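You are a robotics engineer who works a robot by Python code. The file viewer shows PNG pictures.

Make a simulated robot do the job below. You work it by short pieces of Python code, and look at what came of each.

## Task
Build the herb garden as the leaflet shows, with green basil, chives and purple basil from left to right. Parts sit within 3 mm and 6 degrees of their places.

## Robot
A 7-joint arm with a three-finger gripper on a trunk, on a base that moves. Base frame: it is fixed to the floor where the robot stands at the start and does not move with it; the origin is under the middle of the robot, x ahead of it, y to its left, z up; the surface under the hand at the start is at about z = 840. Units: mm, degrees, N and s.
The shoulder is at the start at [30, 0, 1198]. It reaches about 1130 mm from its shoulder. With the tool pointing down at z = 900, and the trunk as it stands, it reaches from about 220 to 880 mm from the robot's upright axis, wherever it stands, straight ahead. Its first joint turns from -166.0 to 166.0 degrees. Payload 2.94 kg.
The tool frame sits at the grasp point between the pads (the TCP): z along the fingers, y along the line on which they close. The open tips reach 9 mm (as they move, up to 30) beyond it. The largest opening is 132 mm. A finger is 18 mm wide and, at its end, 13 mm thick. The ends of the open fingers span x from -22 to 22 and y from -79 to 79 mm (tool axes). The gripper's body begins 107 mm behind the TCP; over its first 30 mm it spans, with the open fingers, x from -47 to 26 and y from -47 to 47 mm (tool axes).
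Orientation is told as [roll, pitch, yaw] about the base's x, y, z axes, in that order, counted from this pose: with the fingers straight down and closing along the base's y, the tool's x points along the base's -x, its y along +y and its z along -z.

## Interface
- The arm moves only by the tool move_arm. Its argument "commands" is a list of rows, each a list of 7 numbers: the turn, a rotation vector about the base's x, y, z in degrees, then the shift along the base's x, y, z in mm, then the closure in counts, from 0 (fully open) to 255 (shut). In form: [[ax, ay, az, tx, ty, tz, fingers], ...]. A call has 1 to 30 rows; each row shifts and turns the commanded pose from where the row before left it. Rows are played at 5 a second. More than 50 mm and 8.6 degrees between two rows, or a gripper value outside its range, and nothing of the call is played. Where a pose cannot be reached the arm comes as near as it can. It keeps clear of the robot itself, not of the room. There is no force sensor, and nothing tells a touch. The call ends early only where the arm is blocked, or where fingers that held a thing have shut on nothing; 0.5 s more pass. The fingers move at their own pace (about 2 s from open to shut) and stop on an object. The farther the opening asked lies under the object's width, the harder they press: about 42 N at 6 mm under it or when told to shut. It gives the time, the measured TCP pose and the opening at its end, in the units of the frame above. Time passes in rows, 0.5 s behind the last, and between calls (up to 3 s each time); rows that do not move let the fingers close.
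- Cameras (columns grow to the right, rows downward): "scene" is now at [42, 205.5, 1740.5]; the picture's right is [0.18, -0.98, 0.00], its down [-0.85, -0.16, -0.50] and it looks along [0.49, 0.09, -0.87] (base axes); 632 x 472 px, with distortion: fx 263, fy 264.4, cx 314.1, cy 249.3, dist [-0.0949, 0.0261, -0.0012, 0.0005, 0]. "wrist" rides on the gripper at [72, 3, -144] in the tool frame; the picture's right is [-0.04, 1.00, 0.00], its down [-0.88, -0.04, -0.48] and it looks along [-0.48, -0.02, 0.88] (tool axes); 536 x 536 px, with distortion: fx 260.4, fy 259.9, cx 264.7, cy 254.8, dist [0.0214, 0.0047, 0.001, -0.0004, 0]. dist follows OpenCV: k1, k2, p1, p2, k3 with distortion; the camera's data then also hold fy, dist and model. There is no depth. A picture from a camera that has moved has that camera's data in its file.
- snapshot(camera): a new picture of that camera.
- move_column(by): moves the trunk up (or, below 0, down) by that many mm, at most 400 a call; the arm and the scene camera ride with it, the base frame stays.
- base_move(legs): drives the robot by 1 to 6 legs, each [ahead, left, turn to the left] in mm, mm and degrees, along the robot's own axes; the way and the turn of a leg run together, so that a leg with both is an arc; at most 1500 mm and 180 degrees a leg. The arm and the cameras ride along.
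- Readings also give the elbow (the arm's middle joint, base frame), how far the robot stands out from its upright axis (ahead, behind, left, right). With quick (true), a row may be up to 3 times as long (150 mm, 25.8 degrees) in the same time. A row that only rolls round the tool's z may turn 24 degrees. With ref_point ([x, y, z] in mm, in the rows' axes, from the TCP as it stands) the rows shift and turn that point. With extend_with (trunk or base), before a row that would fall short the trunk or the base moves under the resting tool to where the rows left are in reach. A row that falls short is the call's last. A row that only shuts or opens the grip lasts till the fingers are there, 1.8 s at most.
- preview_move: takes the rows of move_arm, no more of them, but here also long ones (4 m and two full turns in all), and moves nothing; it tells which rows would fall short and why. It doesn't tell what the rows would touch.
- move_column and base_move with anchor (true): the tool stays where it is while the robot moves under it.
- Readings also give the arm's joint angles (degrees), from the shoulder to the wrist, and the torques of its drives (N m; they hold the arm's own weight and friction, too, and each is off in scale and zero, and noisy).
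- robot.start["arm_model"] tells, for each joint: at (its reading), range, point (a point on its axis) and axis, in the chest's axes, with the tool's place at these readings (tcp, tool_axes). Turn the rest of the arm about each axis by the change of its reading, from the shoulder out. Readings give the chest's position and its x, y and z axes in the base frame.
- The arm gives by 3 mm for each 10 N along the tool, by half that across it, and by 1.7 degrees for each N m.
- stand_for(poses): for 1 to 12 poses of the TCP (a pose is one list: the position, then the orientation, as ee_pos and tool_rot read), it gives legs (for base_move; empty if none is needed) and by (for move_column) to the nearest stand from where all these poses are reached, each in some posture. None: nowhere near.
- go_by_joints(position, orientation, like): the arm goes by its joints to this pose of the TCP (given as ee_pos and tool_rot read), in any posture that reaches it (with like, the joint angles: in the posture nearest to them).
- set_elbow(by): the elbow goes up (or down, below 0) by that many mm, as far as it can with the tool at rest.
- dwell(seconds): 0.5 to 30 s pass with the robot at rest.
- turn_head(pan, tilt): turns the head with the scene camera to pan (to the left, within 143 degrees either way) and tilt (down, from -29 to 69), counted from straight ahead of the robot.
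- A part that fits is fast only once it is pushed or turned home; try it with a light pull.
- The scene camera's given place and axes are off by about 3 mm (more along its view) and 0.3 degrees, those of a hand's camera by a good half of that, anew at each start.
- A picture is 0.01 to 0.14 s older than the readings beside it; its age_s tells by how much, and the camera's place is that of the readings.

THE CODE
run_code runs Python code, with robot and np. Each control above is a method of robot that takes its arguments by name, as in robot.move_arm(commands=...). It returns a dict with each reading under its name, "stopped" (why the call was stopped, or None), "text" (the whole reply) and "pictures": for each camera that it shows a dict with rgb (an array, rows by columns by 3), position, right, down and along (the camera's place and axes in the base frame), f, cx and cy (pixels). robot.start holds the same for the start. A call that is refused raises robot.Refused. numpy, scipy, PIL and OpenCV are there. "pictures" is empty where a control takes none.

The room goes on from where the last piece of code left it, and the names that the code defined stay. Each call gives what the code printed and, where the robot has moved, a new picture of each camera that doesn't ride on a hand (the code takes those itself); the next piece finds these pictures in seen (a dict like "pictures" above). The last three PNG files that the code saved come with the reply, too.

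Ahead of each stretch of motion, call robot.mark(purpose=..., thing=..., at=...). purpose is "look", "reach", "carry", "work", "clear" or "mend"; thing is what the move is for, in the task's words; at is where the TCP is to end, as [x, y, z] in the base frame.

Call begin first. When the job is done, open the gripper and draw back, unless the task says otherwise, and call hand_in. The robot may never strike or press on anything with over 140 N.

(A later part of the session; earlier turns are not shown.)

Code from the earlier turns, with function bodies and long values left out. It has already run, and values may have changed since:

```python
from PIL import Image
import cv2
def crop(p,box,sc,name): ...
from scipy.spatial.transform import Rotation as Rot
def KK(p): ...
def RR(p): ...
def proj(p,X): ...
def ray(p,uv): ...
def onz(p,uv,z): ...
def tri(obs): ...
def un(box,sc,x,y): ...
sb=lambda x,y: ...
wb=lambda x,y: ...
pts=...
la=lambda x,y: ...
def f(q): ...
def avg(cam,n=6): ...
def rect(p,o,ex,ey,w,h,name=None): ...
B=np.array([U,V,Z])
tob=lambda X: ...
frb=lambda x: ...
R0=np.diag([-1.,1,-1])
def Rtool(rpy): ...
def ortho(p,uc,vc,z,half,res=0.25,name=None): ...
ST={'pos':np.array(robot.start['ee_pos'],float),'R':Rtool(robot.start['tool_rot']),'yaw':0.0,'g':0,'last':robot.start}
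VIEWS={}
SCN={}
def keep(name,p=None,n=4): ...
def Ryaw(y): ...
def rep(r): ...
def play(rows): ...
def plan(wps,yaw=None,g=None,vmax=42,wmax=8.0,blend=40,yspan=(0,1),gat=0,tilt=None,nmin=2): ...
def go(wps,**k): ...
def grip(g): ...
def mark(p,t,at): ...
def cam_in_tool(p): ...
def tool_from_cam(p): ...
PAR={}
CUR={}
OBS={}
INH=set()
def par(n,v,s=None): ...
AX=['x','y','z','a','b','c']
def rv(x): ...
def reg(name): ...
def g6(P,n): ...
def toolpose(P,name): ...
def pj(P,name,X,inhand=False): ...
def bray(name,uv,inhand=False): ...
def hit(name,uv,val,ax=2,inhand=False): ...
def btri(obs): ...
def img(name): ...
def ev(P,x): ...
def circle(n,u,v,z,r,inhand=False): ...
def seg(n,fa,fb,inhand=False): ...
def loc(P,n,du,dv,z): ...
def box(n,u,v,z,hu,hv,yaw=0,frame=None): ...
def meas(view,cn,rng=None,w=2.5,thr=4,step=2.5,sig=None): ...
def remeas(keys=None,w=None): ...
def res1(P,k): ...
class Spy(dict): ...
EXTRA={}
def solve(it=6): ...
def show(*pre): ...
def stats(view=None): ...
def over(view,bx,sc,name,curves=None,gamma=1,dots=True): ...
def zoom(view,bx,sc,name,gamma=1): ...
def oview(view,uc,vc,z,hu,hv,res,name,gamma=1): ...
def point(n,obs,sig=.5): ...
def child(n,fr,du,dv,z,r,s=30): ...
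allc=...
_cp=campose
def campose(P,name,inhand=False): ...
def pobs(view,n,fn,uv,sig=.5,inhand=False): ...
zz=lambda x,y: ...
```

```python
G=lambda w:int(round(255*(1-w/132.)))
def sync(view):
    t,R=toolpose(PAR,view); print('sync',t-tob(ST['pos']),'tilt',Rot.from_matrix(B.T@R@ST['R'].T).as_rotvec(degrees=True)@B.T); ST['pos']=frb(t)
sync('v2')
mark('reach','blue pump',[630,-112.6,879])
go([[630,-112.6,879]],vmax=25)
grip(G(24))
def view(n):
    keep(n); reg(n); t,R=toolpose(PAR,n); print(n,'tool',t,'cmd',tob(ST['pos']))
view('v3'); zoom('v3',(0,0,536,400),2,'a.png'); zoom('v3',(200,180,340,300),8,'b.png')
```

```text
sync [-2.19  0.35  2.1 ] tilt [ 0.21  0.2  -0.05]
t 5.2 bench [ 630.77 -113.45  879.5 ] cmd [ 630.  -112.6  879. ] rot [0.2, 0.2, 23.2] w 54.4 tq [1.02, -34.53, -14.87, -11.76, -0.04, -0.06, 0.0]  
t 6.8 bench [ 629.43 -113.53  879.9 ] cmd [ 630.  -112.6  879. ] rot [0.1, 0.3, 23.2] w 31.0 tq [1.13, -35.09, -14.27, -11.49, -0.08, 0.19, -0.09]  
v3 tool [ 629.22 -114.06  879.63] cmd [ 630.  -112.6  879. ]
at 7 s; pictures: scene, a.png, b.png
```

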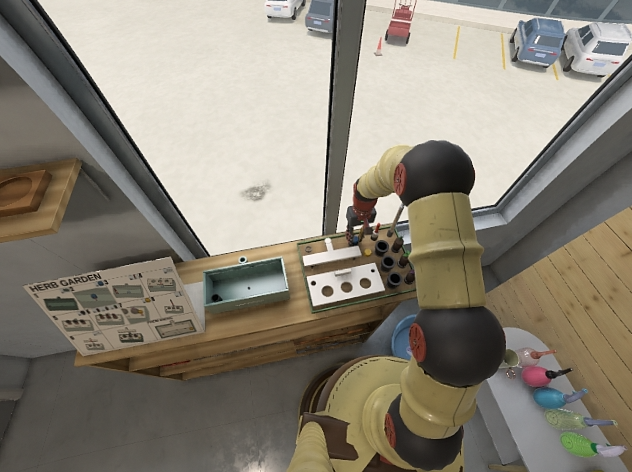

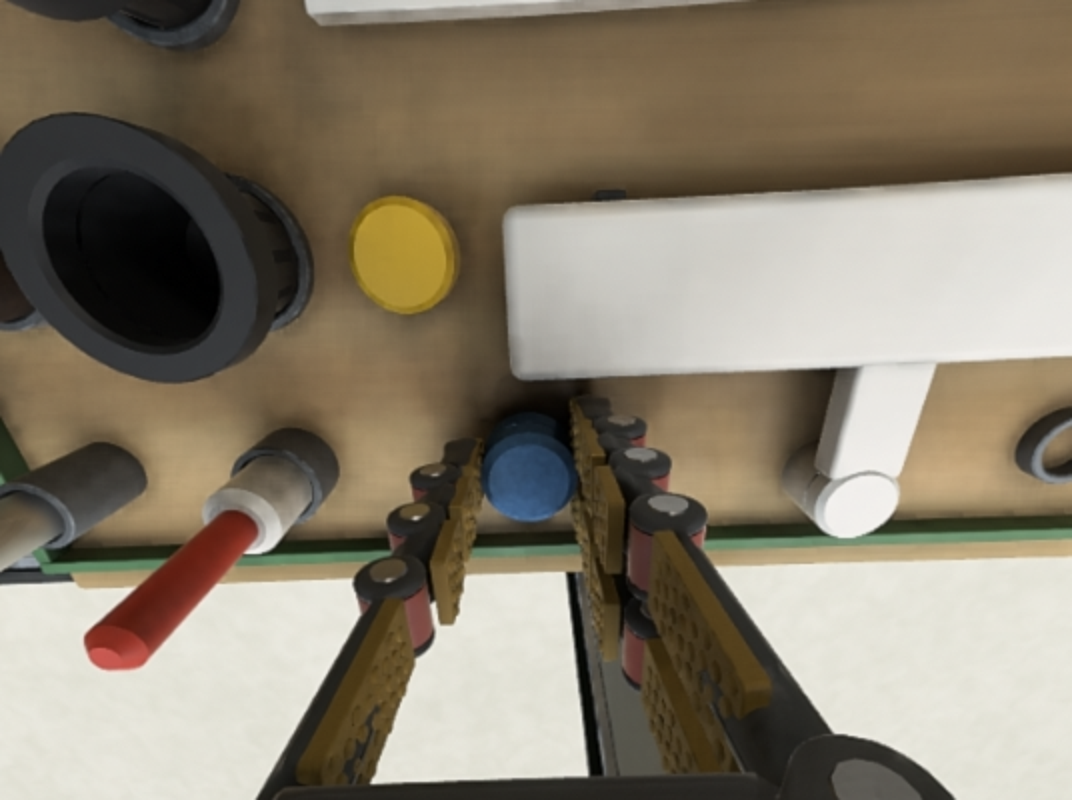

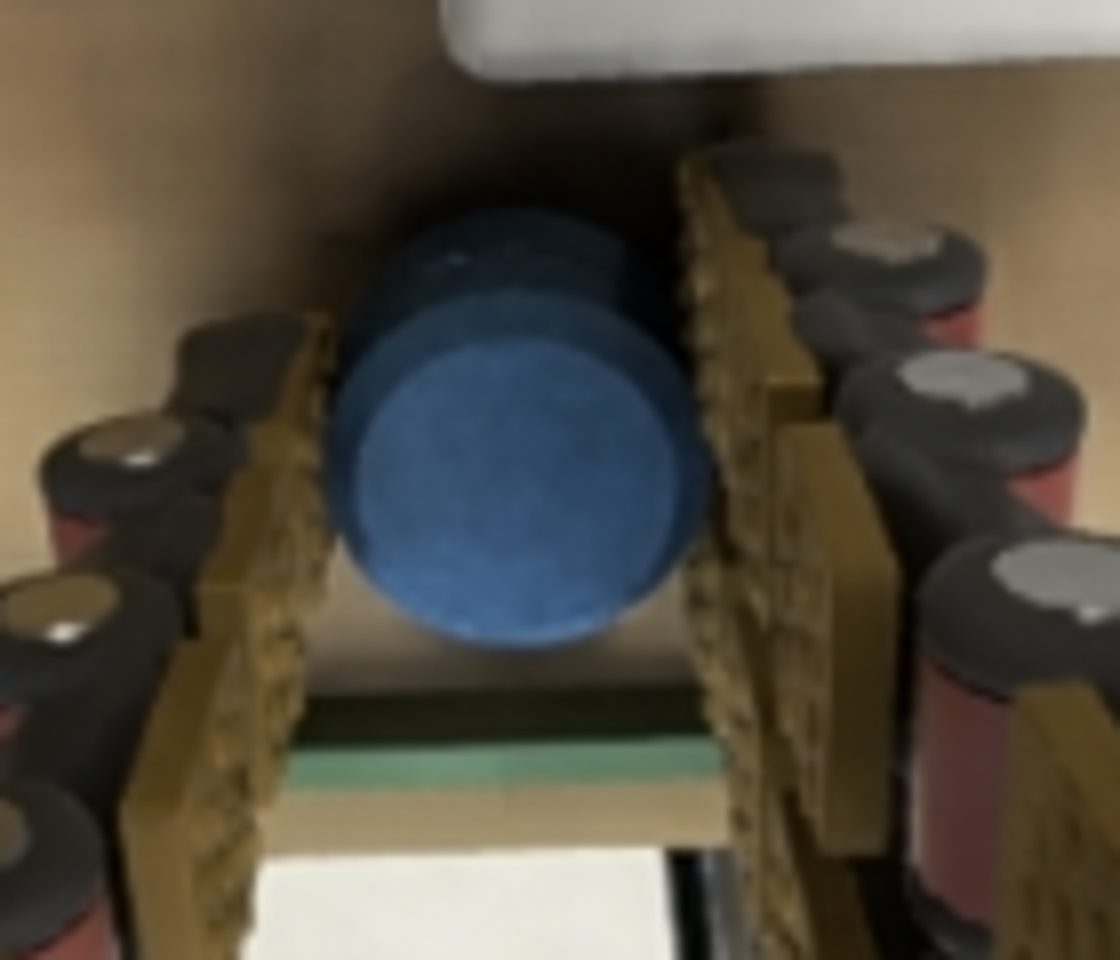

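```python
mark('carry','blue pump',[519,315.5,884])
go([[630,-112.6,1000],[519,315.5,1010]],blend=80)
view('t1'); zoom('t1',(0,0,536,400),2.3,'a.png')
```

```text
t 10.5 bench [ 517.03  316.18 1009.3 ] cmd [ 519.   315.5 1010. ] rot [0.0, 0.1, 23.2] w 31.0 tq [1.43, -31.39, -14.95, -12.99, -0.07, -0.11, -0.02]  
t1 tool [ 516.5   315.62 1009.07] cmd [ 519.   315.5 1010. ]
at 10 s; pictures: scene, a.png
```

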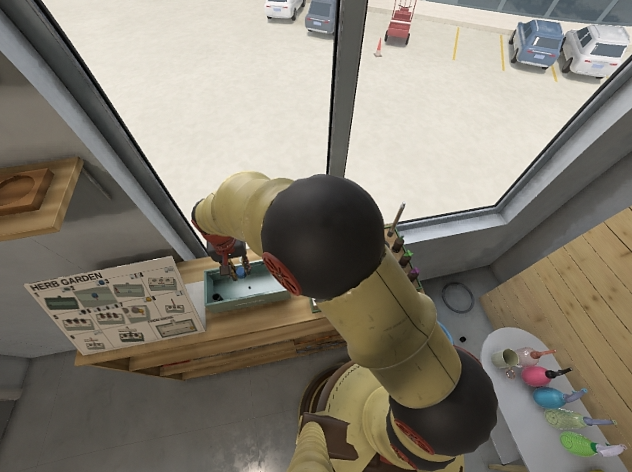

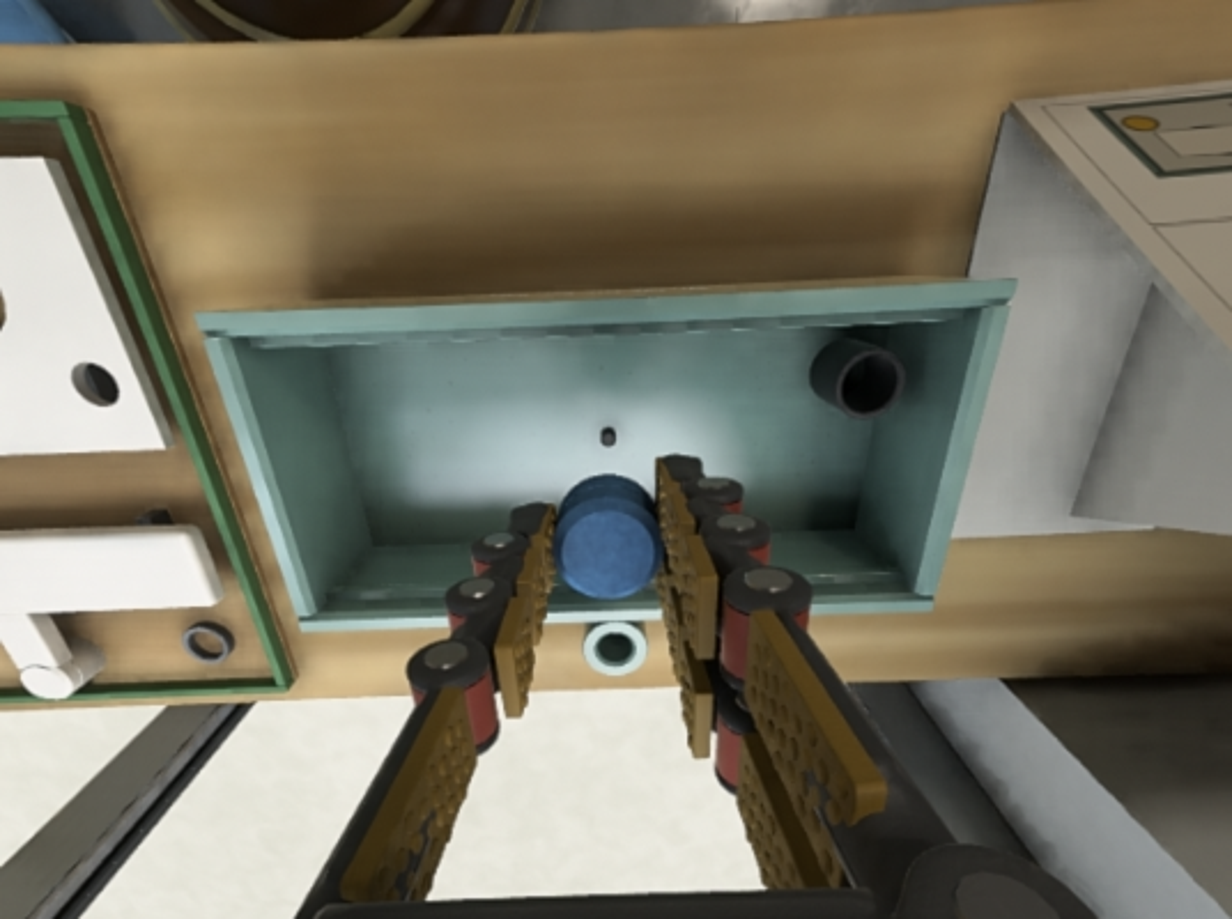

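```python
zoom('t1',(70,110,200,290),6,'a.png',.8); zoom('t1',(330,105,460,285),6,'b.png',.7); zoom('t1',(225,170,310,305),8,'c.png',.8)
t_=lambda x,y:un((0,0),2.3,x,y)
for uv in [(196,313),(1017,279),(933,611),(301,632)]: print(hit('t1',t_(*uv),925))
print(btri([('t1',t_(615,648)),('S:v2',un((195,245),11,523,161))]))
print(btri([('t1',t_(871,382)),('S:v2',un((195,245),11,225,582))]))
print(btri([('t1',t_(608,439)),('v0',un((380,0),7,910,116))]))
```

```text
[452.96 177.9  925.  ]
[455.11 456.03 925.  ]
[584.77 456.03 925.  ]
[582.63 175.52 925.  ]
(array([600.56, 315.48, 921.96]), [[0.1, 0.3], [0.1, 0.1]])
(array([491.92, 426.77, 890.81]), [[-0.5, -0.2], [-0.1, -0.0]])
(array([518.89, 315.85, 858.63]), [[-0.0, -0.1], [0.1, 0.1]])
at 10 s; pictures: a.png, b.png, c.png
```

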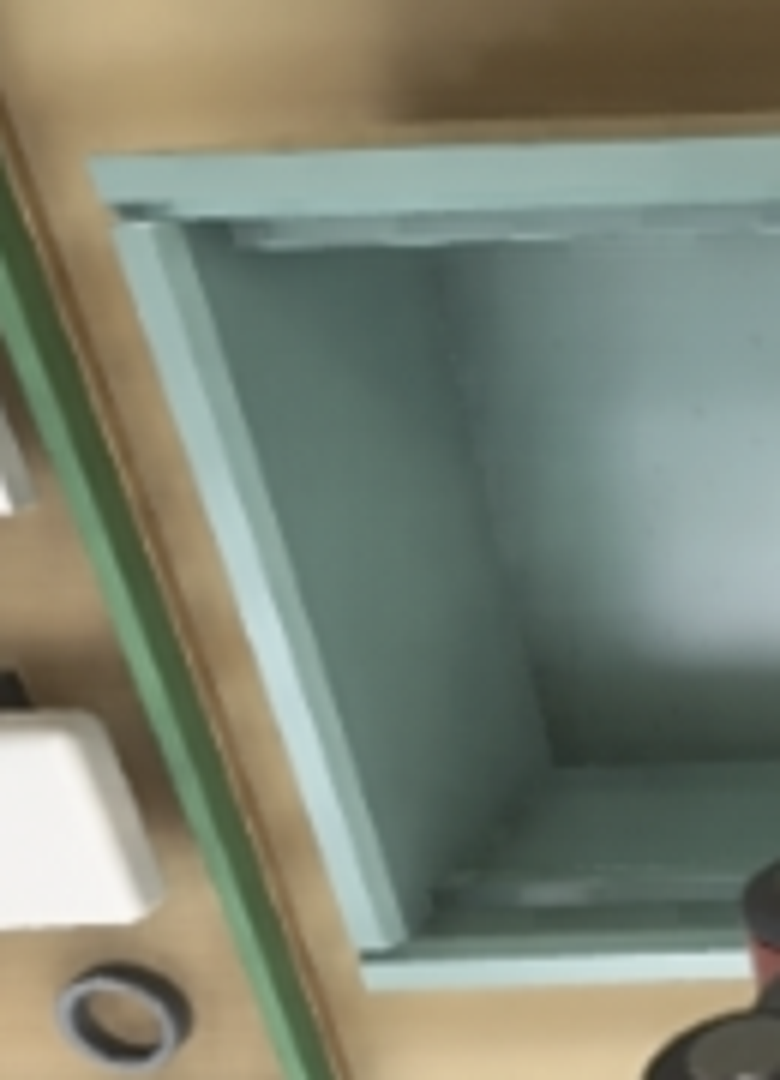

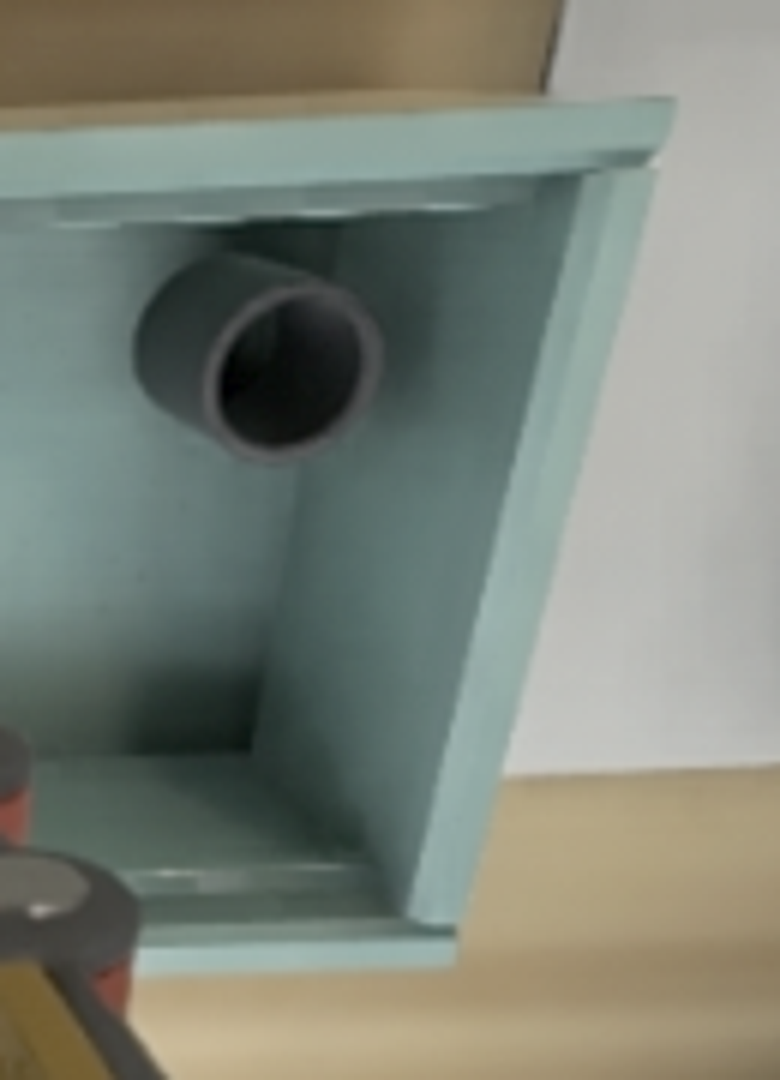

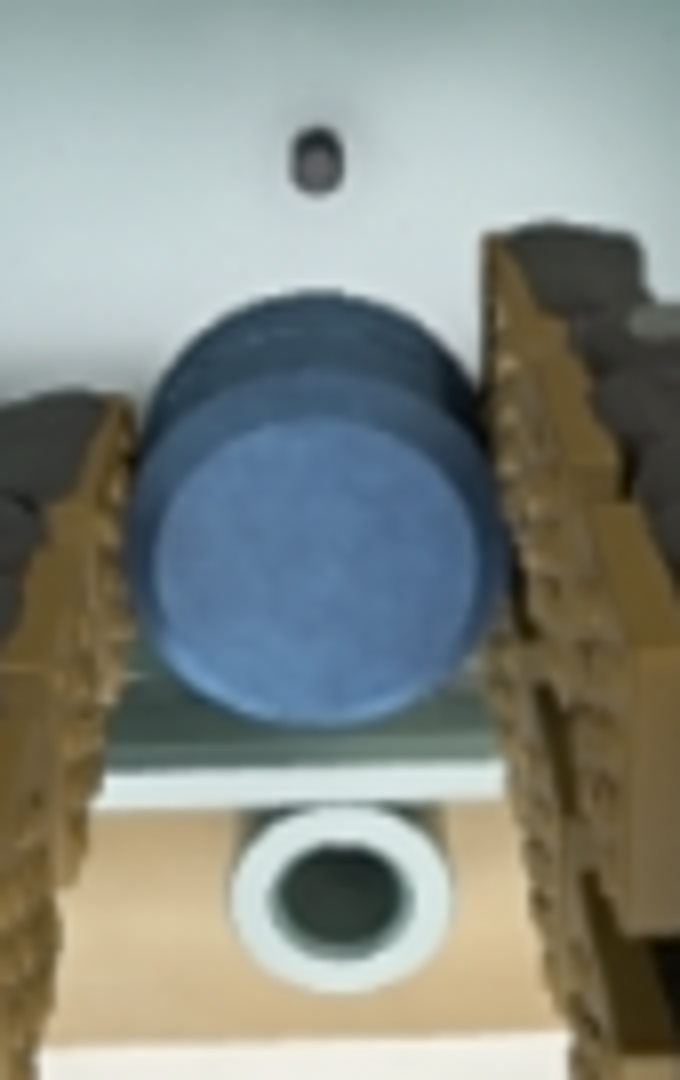

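```python
box('tank',518.8,316,925,65,140,yaw=-.4)
child('sock','tank',81.7,0,922,14.5); circle('socki',lambda P:loc(P,'tank',P['sock.du'],P['sock.dv'],0)[0],lambda P:loc(P,'tank',P['sock.du'],P['sock.dv'],0)[1],'sock.z',9)
child('tube','tank',-27,111,891,14.5); child('peg','tank',0,0,859,4)
circle('pegb',lambda P:loc(P,'tank',P['peg.du'],P['peg.dv'],0)[0],lambda P:loc(P,'tank',P['peg.du'],P['peg.dv'],0)[1],849,'peg.r')
circle('ring',632,69.5,853,12.5)
circle('hp',0,0,13,'pump.r',True); circle('hpb','hp.u','hp.v',35,'pump.r',True)
for c in 'NLR': meas('t1','tank'+c,(.08,.92),w=2.5)
meas('t1','tankF',[(.02,.17),(.80,.98)],w=2)
meas('t1','sock',(-110,110),w=2); meas('t1','tube',(-60,120),w=1.5); meas('t1','peg',(-80,80),w=1.5,step=1); meas('t1','pegb',(100,260),w=1.5,step=1)
meas('t1','lidN',(.02,.12)); meas('t1','lampF',(.03,.25)); meas('t1','ring',(-150,30),w=1.5)
for v_ in ['v0','v1','v2']: meas(v_,'ring',(-30,120),w=2.5)
meas('v0','tankF',(.02,.3),w=2); meas('v0','tankR',(.08,.92),w=2); meas('v0','peg',(10,170),w=1.5,step=1); meas('v0','pegb',(190,350),w=1.5,step=1)
meas('S:v0','tankF',[(.04,.4),(.6,.96)],w=1); meas('S:v0','sock',(-100,100),w=1)
meas('t1','hp',(110,250),w=3); meas('t1','hpb',(-65,65),w=3)
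meas('v3','lampN',(.3,.94),w=3.5); meas('v3','lampR',(.1,.9),w=3.5); meas('v3','lampF',[(.3,.4),(.6,.96)],w=3.5); meas('v3','cap',w=3); meas('v3','lcap',(-60,110),w=3); meas('v3','pot1',(185,355),w=4)
solve(); remeas([k for k in OBS if k[0] in('t1','v3')],w=1.5); solve()
show('he','sc','v3','t1','lid','tank','sock','tube','peg','pegb','hp','hpb','pump','ring','cap','lamp','lcap','pot1'); stats('t1'); stats('v3')
over('t1',(0,50,460,320),2.7,'a.png'); over('t1',(225,170,310,305),8,'b.png')
print(toolpose(PAR,'v3')[0],toolpose(PAR,'t1')[0])
```

```text
he x=1.07(1.16) y=0.47(1.16) z=-0.15(1.42) a=-0.13(0.09) b=-0.12(0.07) c=-0.09(0.08)
sc x=1.75(2.47) y=-1.29(2.49) z=4.07(2.33) a=-0.32(0.15) b=-0.22(0.15) c=0.28(0.12)
v3 x=0.49(0.33) y=0.08(0.32) z=-0.05(0.34) a=0.00(0.05) b=0.01(0.06) c=0.01(0.04)
t1 x=0.03(0.50) y=-0.03(0.50) z=-0.01(0.42) a=0.01(0.05) b=-0.00(0.06) c=0.01(0.05)
lid u=457.12(1.19) v=-26.56(1.17) yaw=-0.05(0.09) z=865.48(1.60) hu=56.38(0.13) hv=131.41(0.26)
tank u=519.05(1.25) v=316.19(1.24) yaw=-0.45(0.09) z=924.66(1.51) hu=65.00(0.16) hv=140.10(0.29)
sock du=82.15(16.91) dv=-0.12(0.32) z=922.31(24.75) r=14.51(1.56)
tube du=-26.18(5.14) dv=110.64(11.28) z=890.99(27.29) r=14.18(1.49)
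peg du=0.02(0.21) dv=-0.17(0.15) z=858.39(1.65) r=3.76(0.11)
pegb z=850.03(1.66)
hp u=1.60(1.53) v=0.37(1.16) z=10.46(2.41)
hpb z=31.12(3.45)
pump u=629.69(1.26) v=-112.72(1.21) z=867.48(1.95) r=15.74(0.14)
ring u=633.00(1.22) v=72.72(1.22) z=853.53(1.55) r=9.59(0.24)
cap u=562.30(1.20) v=-143.60(1.22) z=869.43(1.81) r=13.23(0.08)
lamp u=573.93(1.18) v=-7.31(1.18) yaw=-0.43(0.08) z=871.68(1.56) hu=21.94(0.06) hv=109.81(0.20)
lcap u=640.01(1.20) v=-7.97(1.20) z=873.12(1.57) r=12.94(0.11)
pot1 u=560.23(1.21) v=-196.73(1.25) z=896.03(1.57) r=26.18(0.10)
t1/tankN n60 0.10; t1/tankL n49 0.09; t1/tankR n48 0.10; t1/tankF n35 0.07; t1/sock n18 0.08; t1/tube n10 0.08; t1/peg n4 0.07; t1/pegb n4 0.04; t1/lidN n3 0.09; t1/lampF n16 0.10; t1/ring n4 0.16; t1/hp n20 0.09; t1/hpb n19 0.05
v3/lampN n51 0.09; v3/lampR n27 0.10; v3/lampF n71 0.10; v3/cap n49 0.29; v3/lcap n22 0.10; v3/pot1 n41 0.24
[ 629.71 -113.98  879.57] [ 516.53  315.59 1009.06]
at 10 s; pictures: a.png, b.png
```

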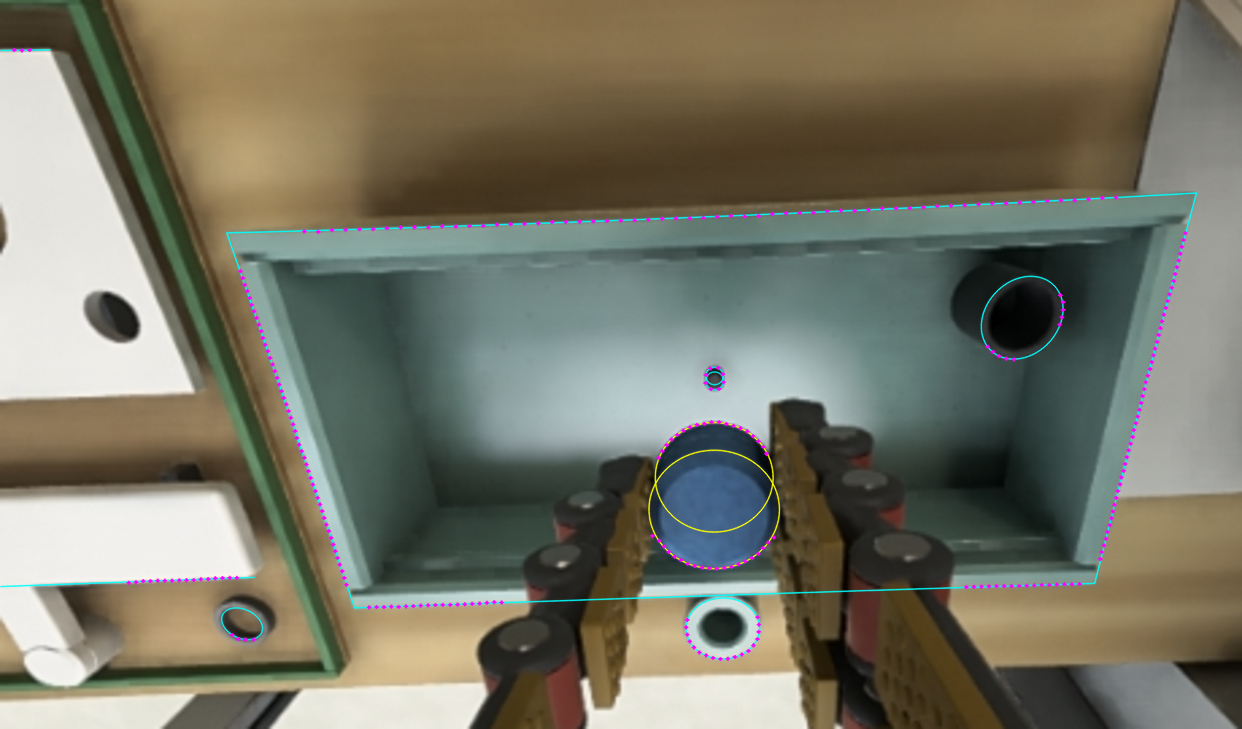

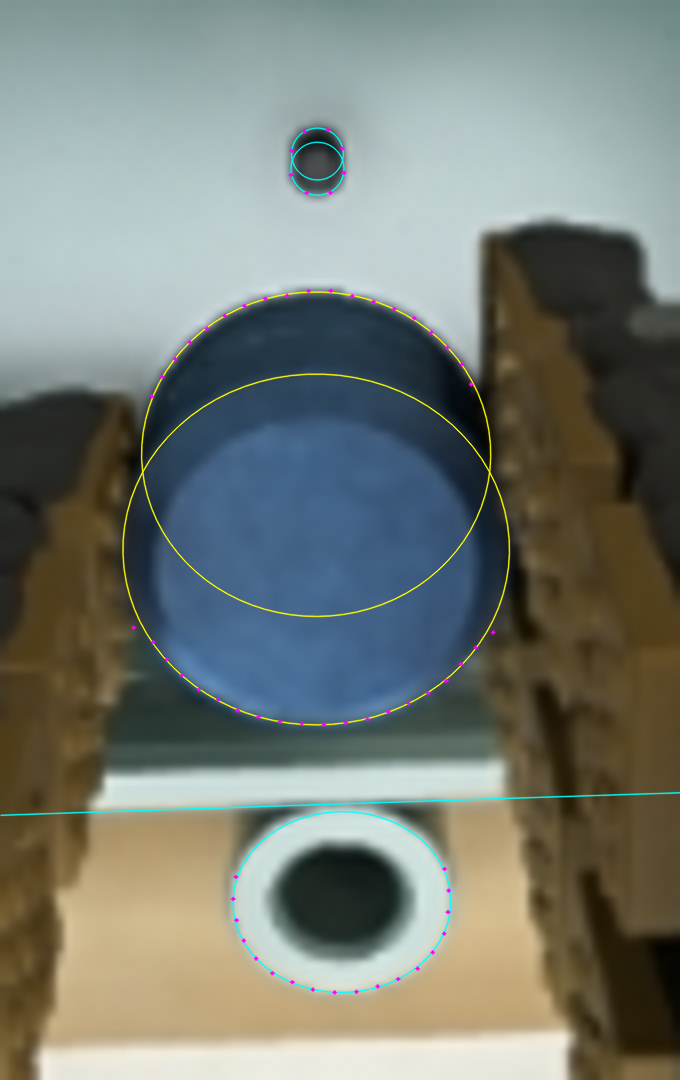

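```python
for k in [k for k in OBS if k[1]=='ring']: del OBS[k]
EXTRA['hpz']=lambda P:(P['hp.z']-(toolpose(P,'v3')[0][2]-P['pump.z']))/.4
EXTRA['hpc']=lambda P:np.array([P['hp.u']/1.0,(P['hp.v']-.2)/.4])
MASK={}
def mkmask(view,extra=[]):
    w=VIEWS[view]['width']/2; m=np.zeros((536,536),np.uint8); m[362:]=1
    bx=lambda xs,ys,zs:np.array([[x,y,z] for x in xs for y in ys for z in zs],float)
    sh=[bx((-24,24),(w-1,w+18),(-50,31)),bx((-11,11),(-w-18,-w+1),(-50,31)),np.r_[bx((-24,24),(w-1,w+18),(-50,)),bx((-24,24),(20,42),(-100,))],np.r_[bx((-11,11),(-w+1,-w-18),(-50,)),bx((-11,11),(-20,-42),(-100,))]]
    for e in extra: sh.append(bx(*e))
    for s_ in sh: cv2.fillConvexPoly(m,cv2.convexHull(pj(PAR,view,s_,True).round().astype(np.int32)),1)
    MASK[view]=cv2.dilate(m,np.ones((7,7),np.uint8))
_meas=meas
def meas(view,cn,*a,**k):
    _meas(view,cn,*a,**k); o=OBS.get((view,cn))
    if o is not None and view in MASK and cn not in INH:
        ij=o['x'].round().astype(int).clip(0,535); ok=MASK[view][ij[:,1],ij[:,0]]==0
        if ok.sum()<3: del OBS[(view,cn)]; return
        for f in 'txn': o[f]=o[f][ok]
def locate(vn,curves,extra=[],w=4):
    mkmask(vn,extra)
    for c in curves:
        c,rg=c if isinstance(c,tuple) else (c,(.06,.94) if CUR[c][1]==(0,1) else None); meas(vn,c,rg,w=w)
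    solve(); remeas([k for k in OBS if k[0]==vn],w=1.5); solve(); stats(vn); t,R=toolpose(PAR,vn); show(vn)
    print(vn,'tool',t,'rpy',Rot.from_matrix(R@R0).as_euler('xyz',degrees=True),'cmd',tob(ST['pos'])); return t,R
def ctr(n,P=None):
    P=P or PAR; return CUR[n][0](P,np.array([0.,180.])).mean(0)
def inw(vn,x): t,R=toolpose(PAR,vn); return t+R@np.asarray(x,float)
solve(); show('he','hp','hpb'); sync('t1'); d=ctr('peg')-inw('t1',ctr('hpb')); print(ctr('peg'),d)
tgt=tob(ST['pos'])+d; tgt[2]=898
mark('carry','blue pump',[tgt[0],tgt[1],884])
go([tgt],vmax=30); view('t2')
TK=['tankN','tankF','tankL','tankR']
locate('t2',TK+[('sock',(-110,110)),('tube',(-60,120))],[((-17,17),(-17,17),(8,36))])
print(ctr('peg')-inw('t2',ctr('hpb'))); over('t2',(0,0,536,400),2.3,'a.png')
```

```text
he x=0.57(0.87) y=0.27(0.44) z=-0.15(1.42) a=-0.13(0.08) b=-0.14(0.07) c=-0.10(0.08)
hp u=0.28(0.79) v=0.21(0.38) z=11.96(1.87)
hpb z=33.67(2.30)
sync [-2.47  0.09 -0.95] tilt [ 0.03  0.15 -0.08]
[519.54 315.97 858.53] [   3.37    0.15 -116.85]
t 12.2 bench [522.09 312.26 899.5 ] cmd [519.9  315.74 898.  ] rot [0.0, 0.0, 23.3] w 31.0 tq [0.4, -33.39, -14.81, -11.39, -0.17, -0.06, -0.08]  
t2 tool [522.66 312.88 899.13] cmd [519.9  315.74 898.  ]
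t2/tankN n50 0.12; t2/tankF n17 0.12; t2/tankL n16 0.09; t2/tankR n22 0.07; t2/tube n16 0.22
t2 x=-0.34(0.38) y=0.43(0.39) z=-0.22(0.35) a=0.02(0.05) b=-0.01(0.06) c=-0.02(0.04)
t2 tool [522.32 313.31 898.92] rpy [ 0.06  0.04 -0.07] cmd [519.9  315.74 898.  ]
[-2.32  1.96 -6.04]
at 12 s; pictures: scene, a.png
```

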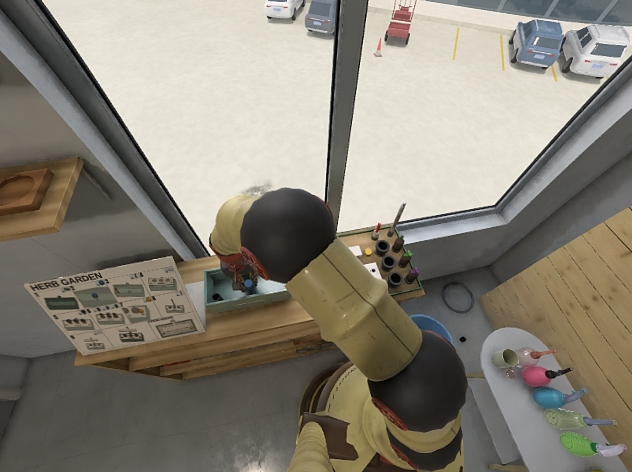

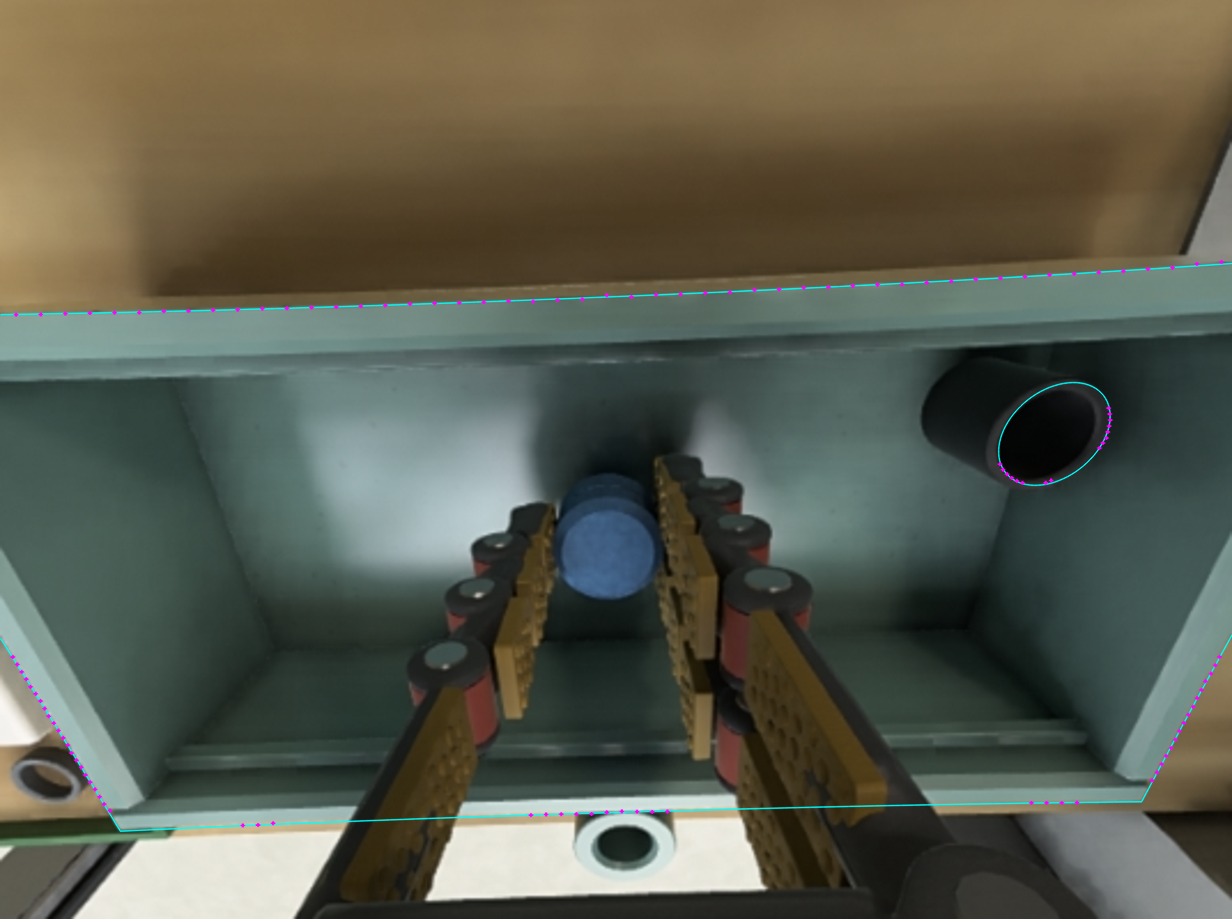

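```python
del MASK['t2']; meas('t2','sock',(-100,100),w=3); solve(); show('sock','tube','tank')
sync('t2'); d=ctr('peg')-inw('t2',ctr('hpb')); tgt=tob(ST['pos'])+d; tgt[2]=895
go([tgt]); view('t3')
locate('t3',TK+[('tube',(-60,120))],[((-17,17),(-17,17),(8,36))])
print(ctr('peg')-inw('t3',ctr('hpb')),ST['last']['joint angles'])
```

```text
sock du=79.77(0.48) dv=-0.18(0.16) z=924.90(1.56) r=15.01(0.13)
tube du=-26.28(0.27) dv=113.09(0.45) z=887.98(1.60) r=13.11(0.11)
tank u=519.69(0.94) v=315.66(0.55) yaw=-0.48(0.08) z=925.15(1.48) hu=64.87(0.15) hv=139.85(0.30)
sync [ 2.42 -2.41  0.91] tilt [ 0.05  0.04 -0.07]
t 12.9 bench [519.05 316.83 895.9 ] cmd [519.99 315.26 895.  ] rot [0.0, 0.1, 23.3] w 31.0 tq [0.52, -34.17, -14.62, -11.0, -0.04, -0.12, -0.11]  
t3 tool [519.7  316.13 895.09] cmd [519.99 315.26 895.  ]
t3/tankN n49 0.12; t3/tankF n4 0.52; t3/tankL n15 0.12; t3/tankR n16 0.10; t3/tube n23 0.32
t3 x=0.27(0.31) y=-0.44(0.33) z=-0.70(0.29) a=-0.01(0.05) b=-0.01(0.05) c=-0.04(0.04)
t3 tool [519.97 315.68 894.39] rpy [-0.01  0.13 -0.04] cmd [519.99 315.26 895.  ]
[-0.08 -0.27 -1.23] [-56.9, 26.9, 30.9, 86.9, 0.1, 35.0, 33.6]
at 13 s; pictures: scene
```

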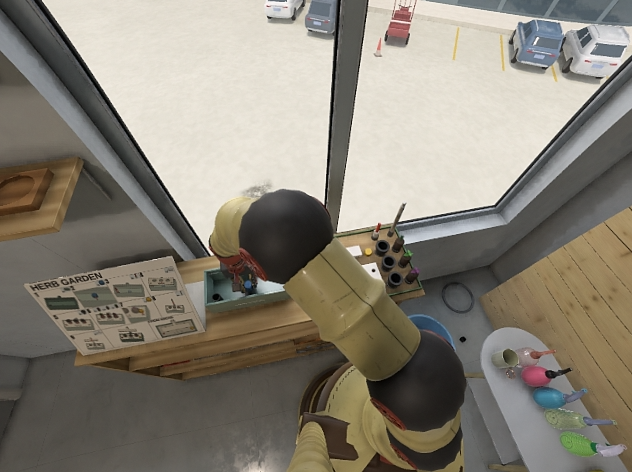

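```python
def dz(d,n=3,du=0,dv=0): return play([[0,0,0]+list(frb([du,dv,d])/n)+[ST['g']]]*n)
mark('work','blue pump',[520,315.4,884])
dz(-16,4); view('t4')
locate('t4',TK+[('tube',(-60,120))],[((-17,17),(-17,17),(8,36))])
circle('hp4',0,0,12,'pump.r',True); 
over('t4',(120,110,440,400),3.5,'a.png',TK+['hp','hpb']); print(inw('t4',ctr('hpb')),ctr('pegb'))
```

```text
t 14.0 bench [519.94 316.88 882.3 ] cmd [519.99 315.26 879.  ] rot [-0.2, 0.2, 23.2] w 31.0 tq [-1.18, -30.22, -13.09, -11.76, 0.12, -2.27, -0.07]  
t4 tool [519.83 316.2  882.28] cmd [519.99 315.26 879.  ]
t4/tankN n46 0.11; t4/tube n23 0.26
t4 x=0.28(0.28) y=0.42(0.36) z=1.29(0.38) a=0.03(0.06) b=-0.02(0.06) c=-0.02(0.04)
t4 tool [520.11 316.63 883.57] rpy [-0.18  0.22 -0.08] cmd [519.99 315.26 879.  ]
[519.71 316.73 850.02] [519.57 315.56 850.57]
at 14 s; pictures: scene, a.png
```

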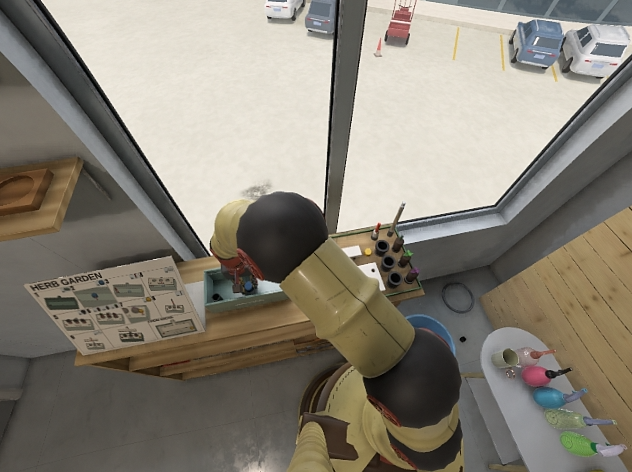

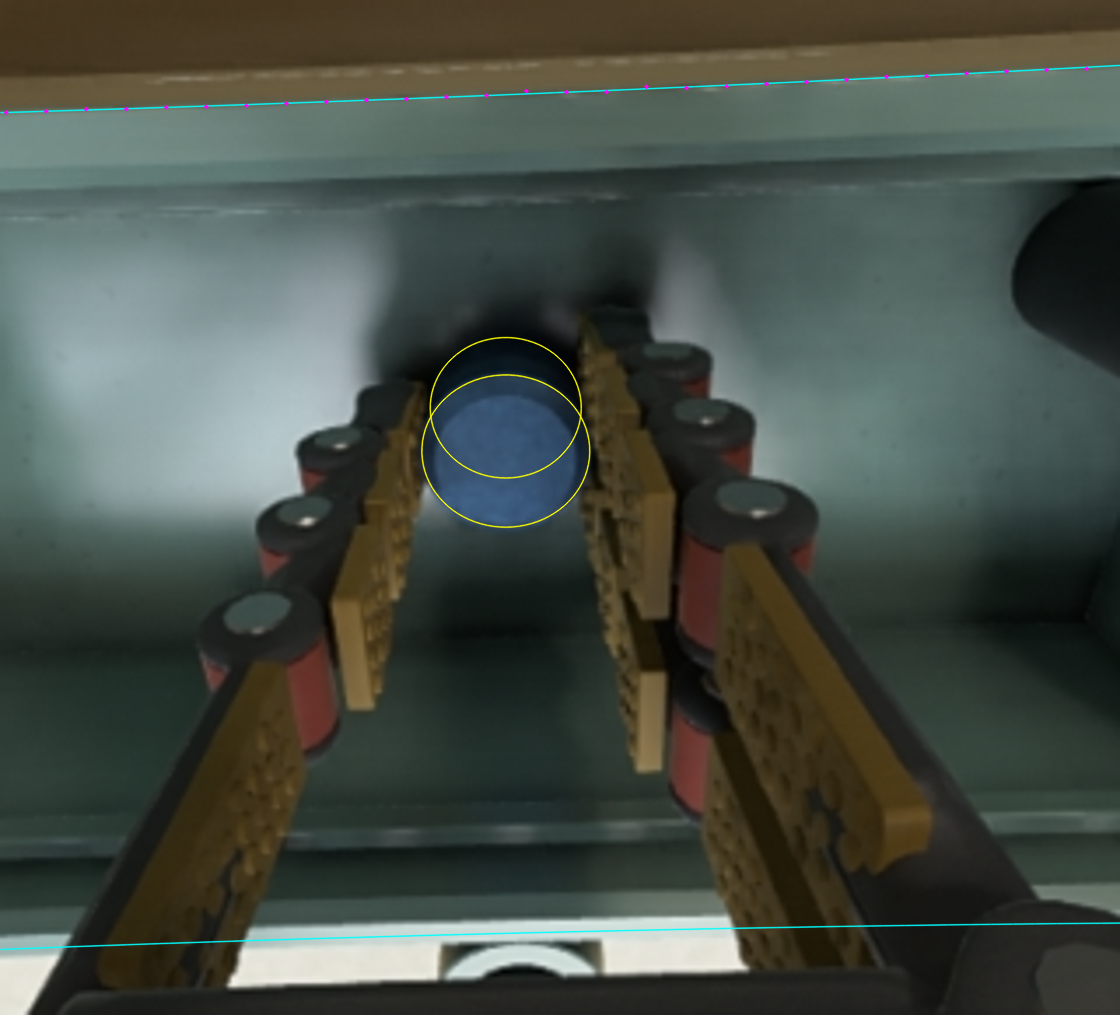

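```python
def quick(vn,curves,extra=[]):
    view(vn); return locate(vn,curves,extra)
def flow(a,b,boxes):
    A=cv2.cvtColor(VIEWS[a]['rgb'],cv2.COLOR_RGB2GRAY).astype(np.float32); Bm=cv2.cvtColor(VIEWS[b]['rgb'],cv2.COLOR_RGB2GRAY).astype(np.float32); o=[]
    for x0,y0,x1,y1 in boxes:
        M=np.array([[1,0,x0],[0,1,y0]],np.float32)
        try: cc,M=cv2.findTransformECC(A[y0:y1,x0:x1].copy(),Bm,M,cv2.MOTION_TRANSLATION,(3,100,1e-5),None,3); o.append([M[0,2]-x0,M[1,2]-y0,cc])
        except Exception as e: o.append([np.nan]*3)
    return np.array(o)
EX=[((-17,17),(-17,17),(8,36))]
dz(-4,2); quick('t5',TK+[('tube',(-60,120))],EX)
dz(10.5,3); quick('t6',TK+[('tube',(-60,120))],EX)
for v_ in ['t3','t5','t6']: print(v_,flow('t4',v_,[(405,150,510,230),(245,220,285,265),(100,130,200,185)]).tolist())
```

```text
t 14.7 bench [519.94 316.88 882.2 ] cmd [519.99 315.26 875.  ] rot [-0.3, 0.0, 23.3] w 31.0 tq [-2.22, -22.47, -10.49, -9.32, 0.29, -1.98, -0.06]  
t5 tool [520.43 316.41 882.64] cmd [519.99 315.26 875.  ]
t5/tankN n46 0.15; t5/tube n25 0.23
t5 x=-0.23(0.25) y=0.53(0.34) z=0.47(0.36) a=0.01(0.06) b=-0.00(0.06) c=-0.01(0.04)
t5 tool [520.2  316.95 883.11] rpy [-0.18  0.05 -0.09] cmd [519.99 315.26 875.  ]
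t 15.8 bench [520.07 316.17 884.8 ] cmd [519.99 315.26 885.5 ] rot [0.0, -0.2, 23.1] w 31.0 tq [-2.12, -34.38, -14.11, -9.84, 0.15, 0.9, -0.01]  
t6 tool [519.9  316.18 884.59] cmd [519.99 315.26 885.5 ]
t6/tankN n46 0.14; t6/tankL n6 0.10; t6/tankR n4 0.08; t6/tube n21 0.40
t6 x=0.06(0.23) y=-0.59(0.26) z=-0.29(0.24) a=-0.01(0.05) b=0.01(0.05) c=0.03(0.03)
t6 tool [519.95 315.59 884.3 ] rpy [-0.   -0.12 -0.09] cmd [519.99 315.26 885.5 ]
t3 [[-12.14862060546875, -3.76544189453125, 0.9458722891217881], [0.48345947265625, -1.60052490234375, 0.932492551171365], [7.314018249511719, -1.862762451171875, 0.9569637583955204]]
t5 [[0.166290283203125, 0.159820556640625, 0.9987417399128955], [-0.0161895751953125, -0.00579833984375, 0.9962248785652243], [0.48744964599609375, 0.37652587890625, 0.9914225722518166]]
t6 [[-3.1964111328125, 0.042449951171875, 0.9890130017678848], [0.0314483642578125, -0.2729339599609375, 0.9885090398463702], [2.018585205078125, 0.7710418701171875, 0.9864686539845815]]
at 16 s; pictures: scene
```

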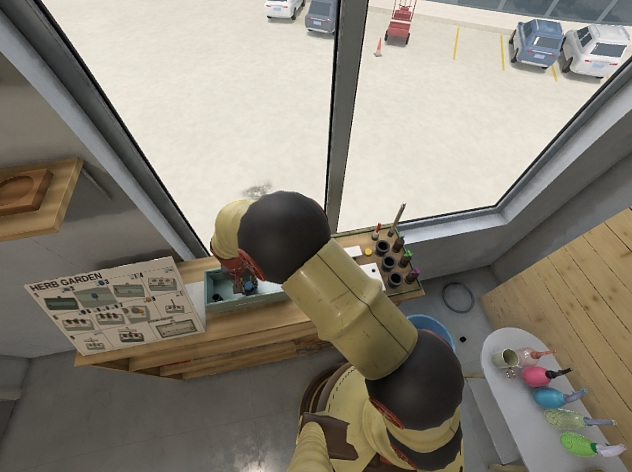

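```python
dz(2,1); quick('t7',TK+[('tube',(-60,120))],EX)
for v_ in ['t6','t7']: print(v_,flow('t4',v_,[(405,150,510,230),(245,220,285,265),(100,130,200,185)]).round(2).tolist())
```

```text
t 16.4 bench [519.12 316.48 887.2 ] cmd [519.99 315.26 887.5 ] rot [-0.1, -0.1, 23.1] w 31.0 tq [-2.84, -34.34, -15.01, -11.67, 0.17, 0.17, -0.07]  
t7 tool [519.82 316.2  886.57] cmd [519.99 315.26 887.5 ]
t7/tankN n47 0.14; t7/tankL n7 0.13; t7/tankR n6 0.05; t7/tube n17 0.61
t7 x=0.14(0.21) y=-0.36(0.24) z=-0.29(0.22) a=0.02(0.05) b=-0.02(0.05) c=0.00(0.03)
t7 tool [519.96 315.84 886.28] rpy [-0.09 -0.08 -0.09] cmd [519.99 315.26 887.5 ]
t6 [[-3.2, 0.04, 0.99], [0.03, -0.27, 0.99], [2.02, 0.77, 0.99]]
t7 [[-5.22, -0.86, 0.98], [0.11, -0.47, 0.97], [2.17, 0.22, 0.99]]
at 16 s; pictures: scene
```

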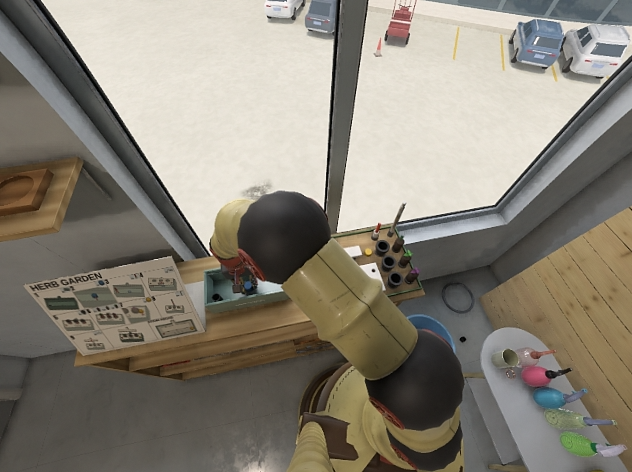

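```python
def same(n,m,z,r):
    circle(n,lambda P:ctr(m,P)[0],lambda P:ctr(m,P)[1],z,r)
PAR['tube.r']=14; PAR['tube.dv']=112; PAR['tube.z']=889
same('tubeb','tube',849,14)
for k in [k for k in OBS if k[1]=='tube']: del OBS[k]
circle('fh',628,-196.5,862,14); circle('fhb','fh.u','fh.v',845,'fh.r')
circle('ph',630,-265,880,11); circle('phb','ph.u','ph.v','fhb.z','ph.r')
over('t2',(380,135,500,235),9,'a.png',['tube','tubeb'],.5); over('v3',(0,195,190,345),6,'b.png',['fh','fhb','ph','phb'],.7)
ims=[]
for v_ in ['v3','t3','t4','t5','t6','t7']:
    over(v_,(232,190,298,270),6,'c.png',[],.45); ims.append(np.array(Image.open('c.png')))
Image.fromarray(np.vstack([np.hstack(ims[:3]),np.hstack(ims[3:])])).save('c.png')
```

```text
at 16 s; pictures: a.png, b.png, c.png
```

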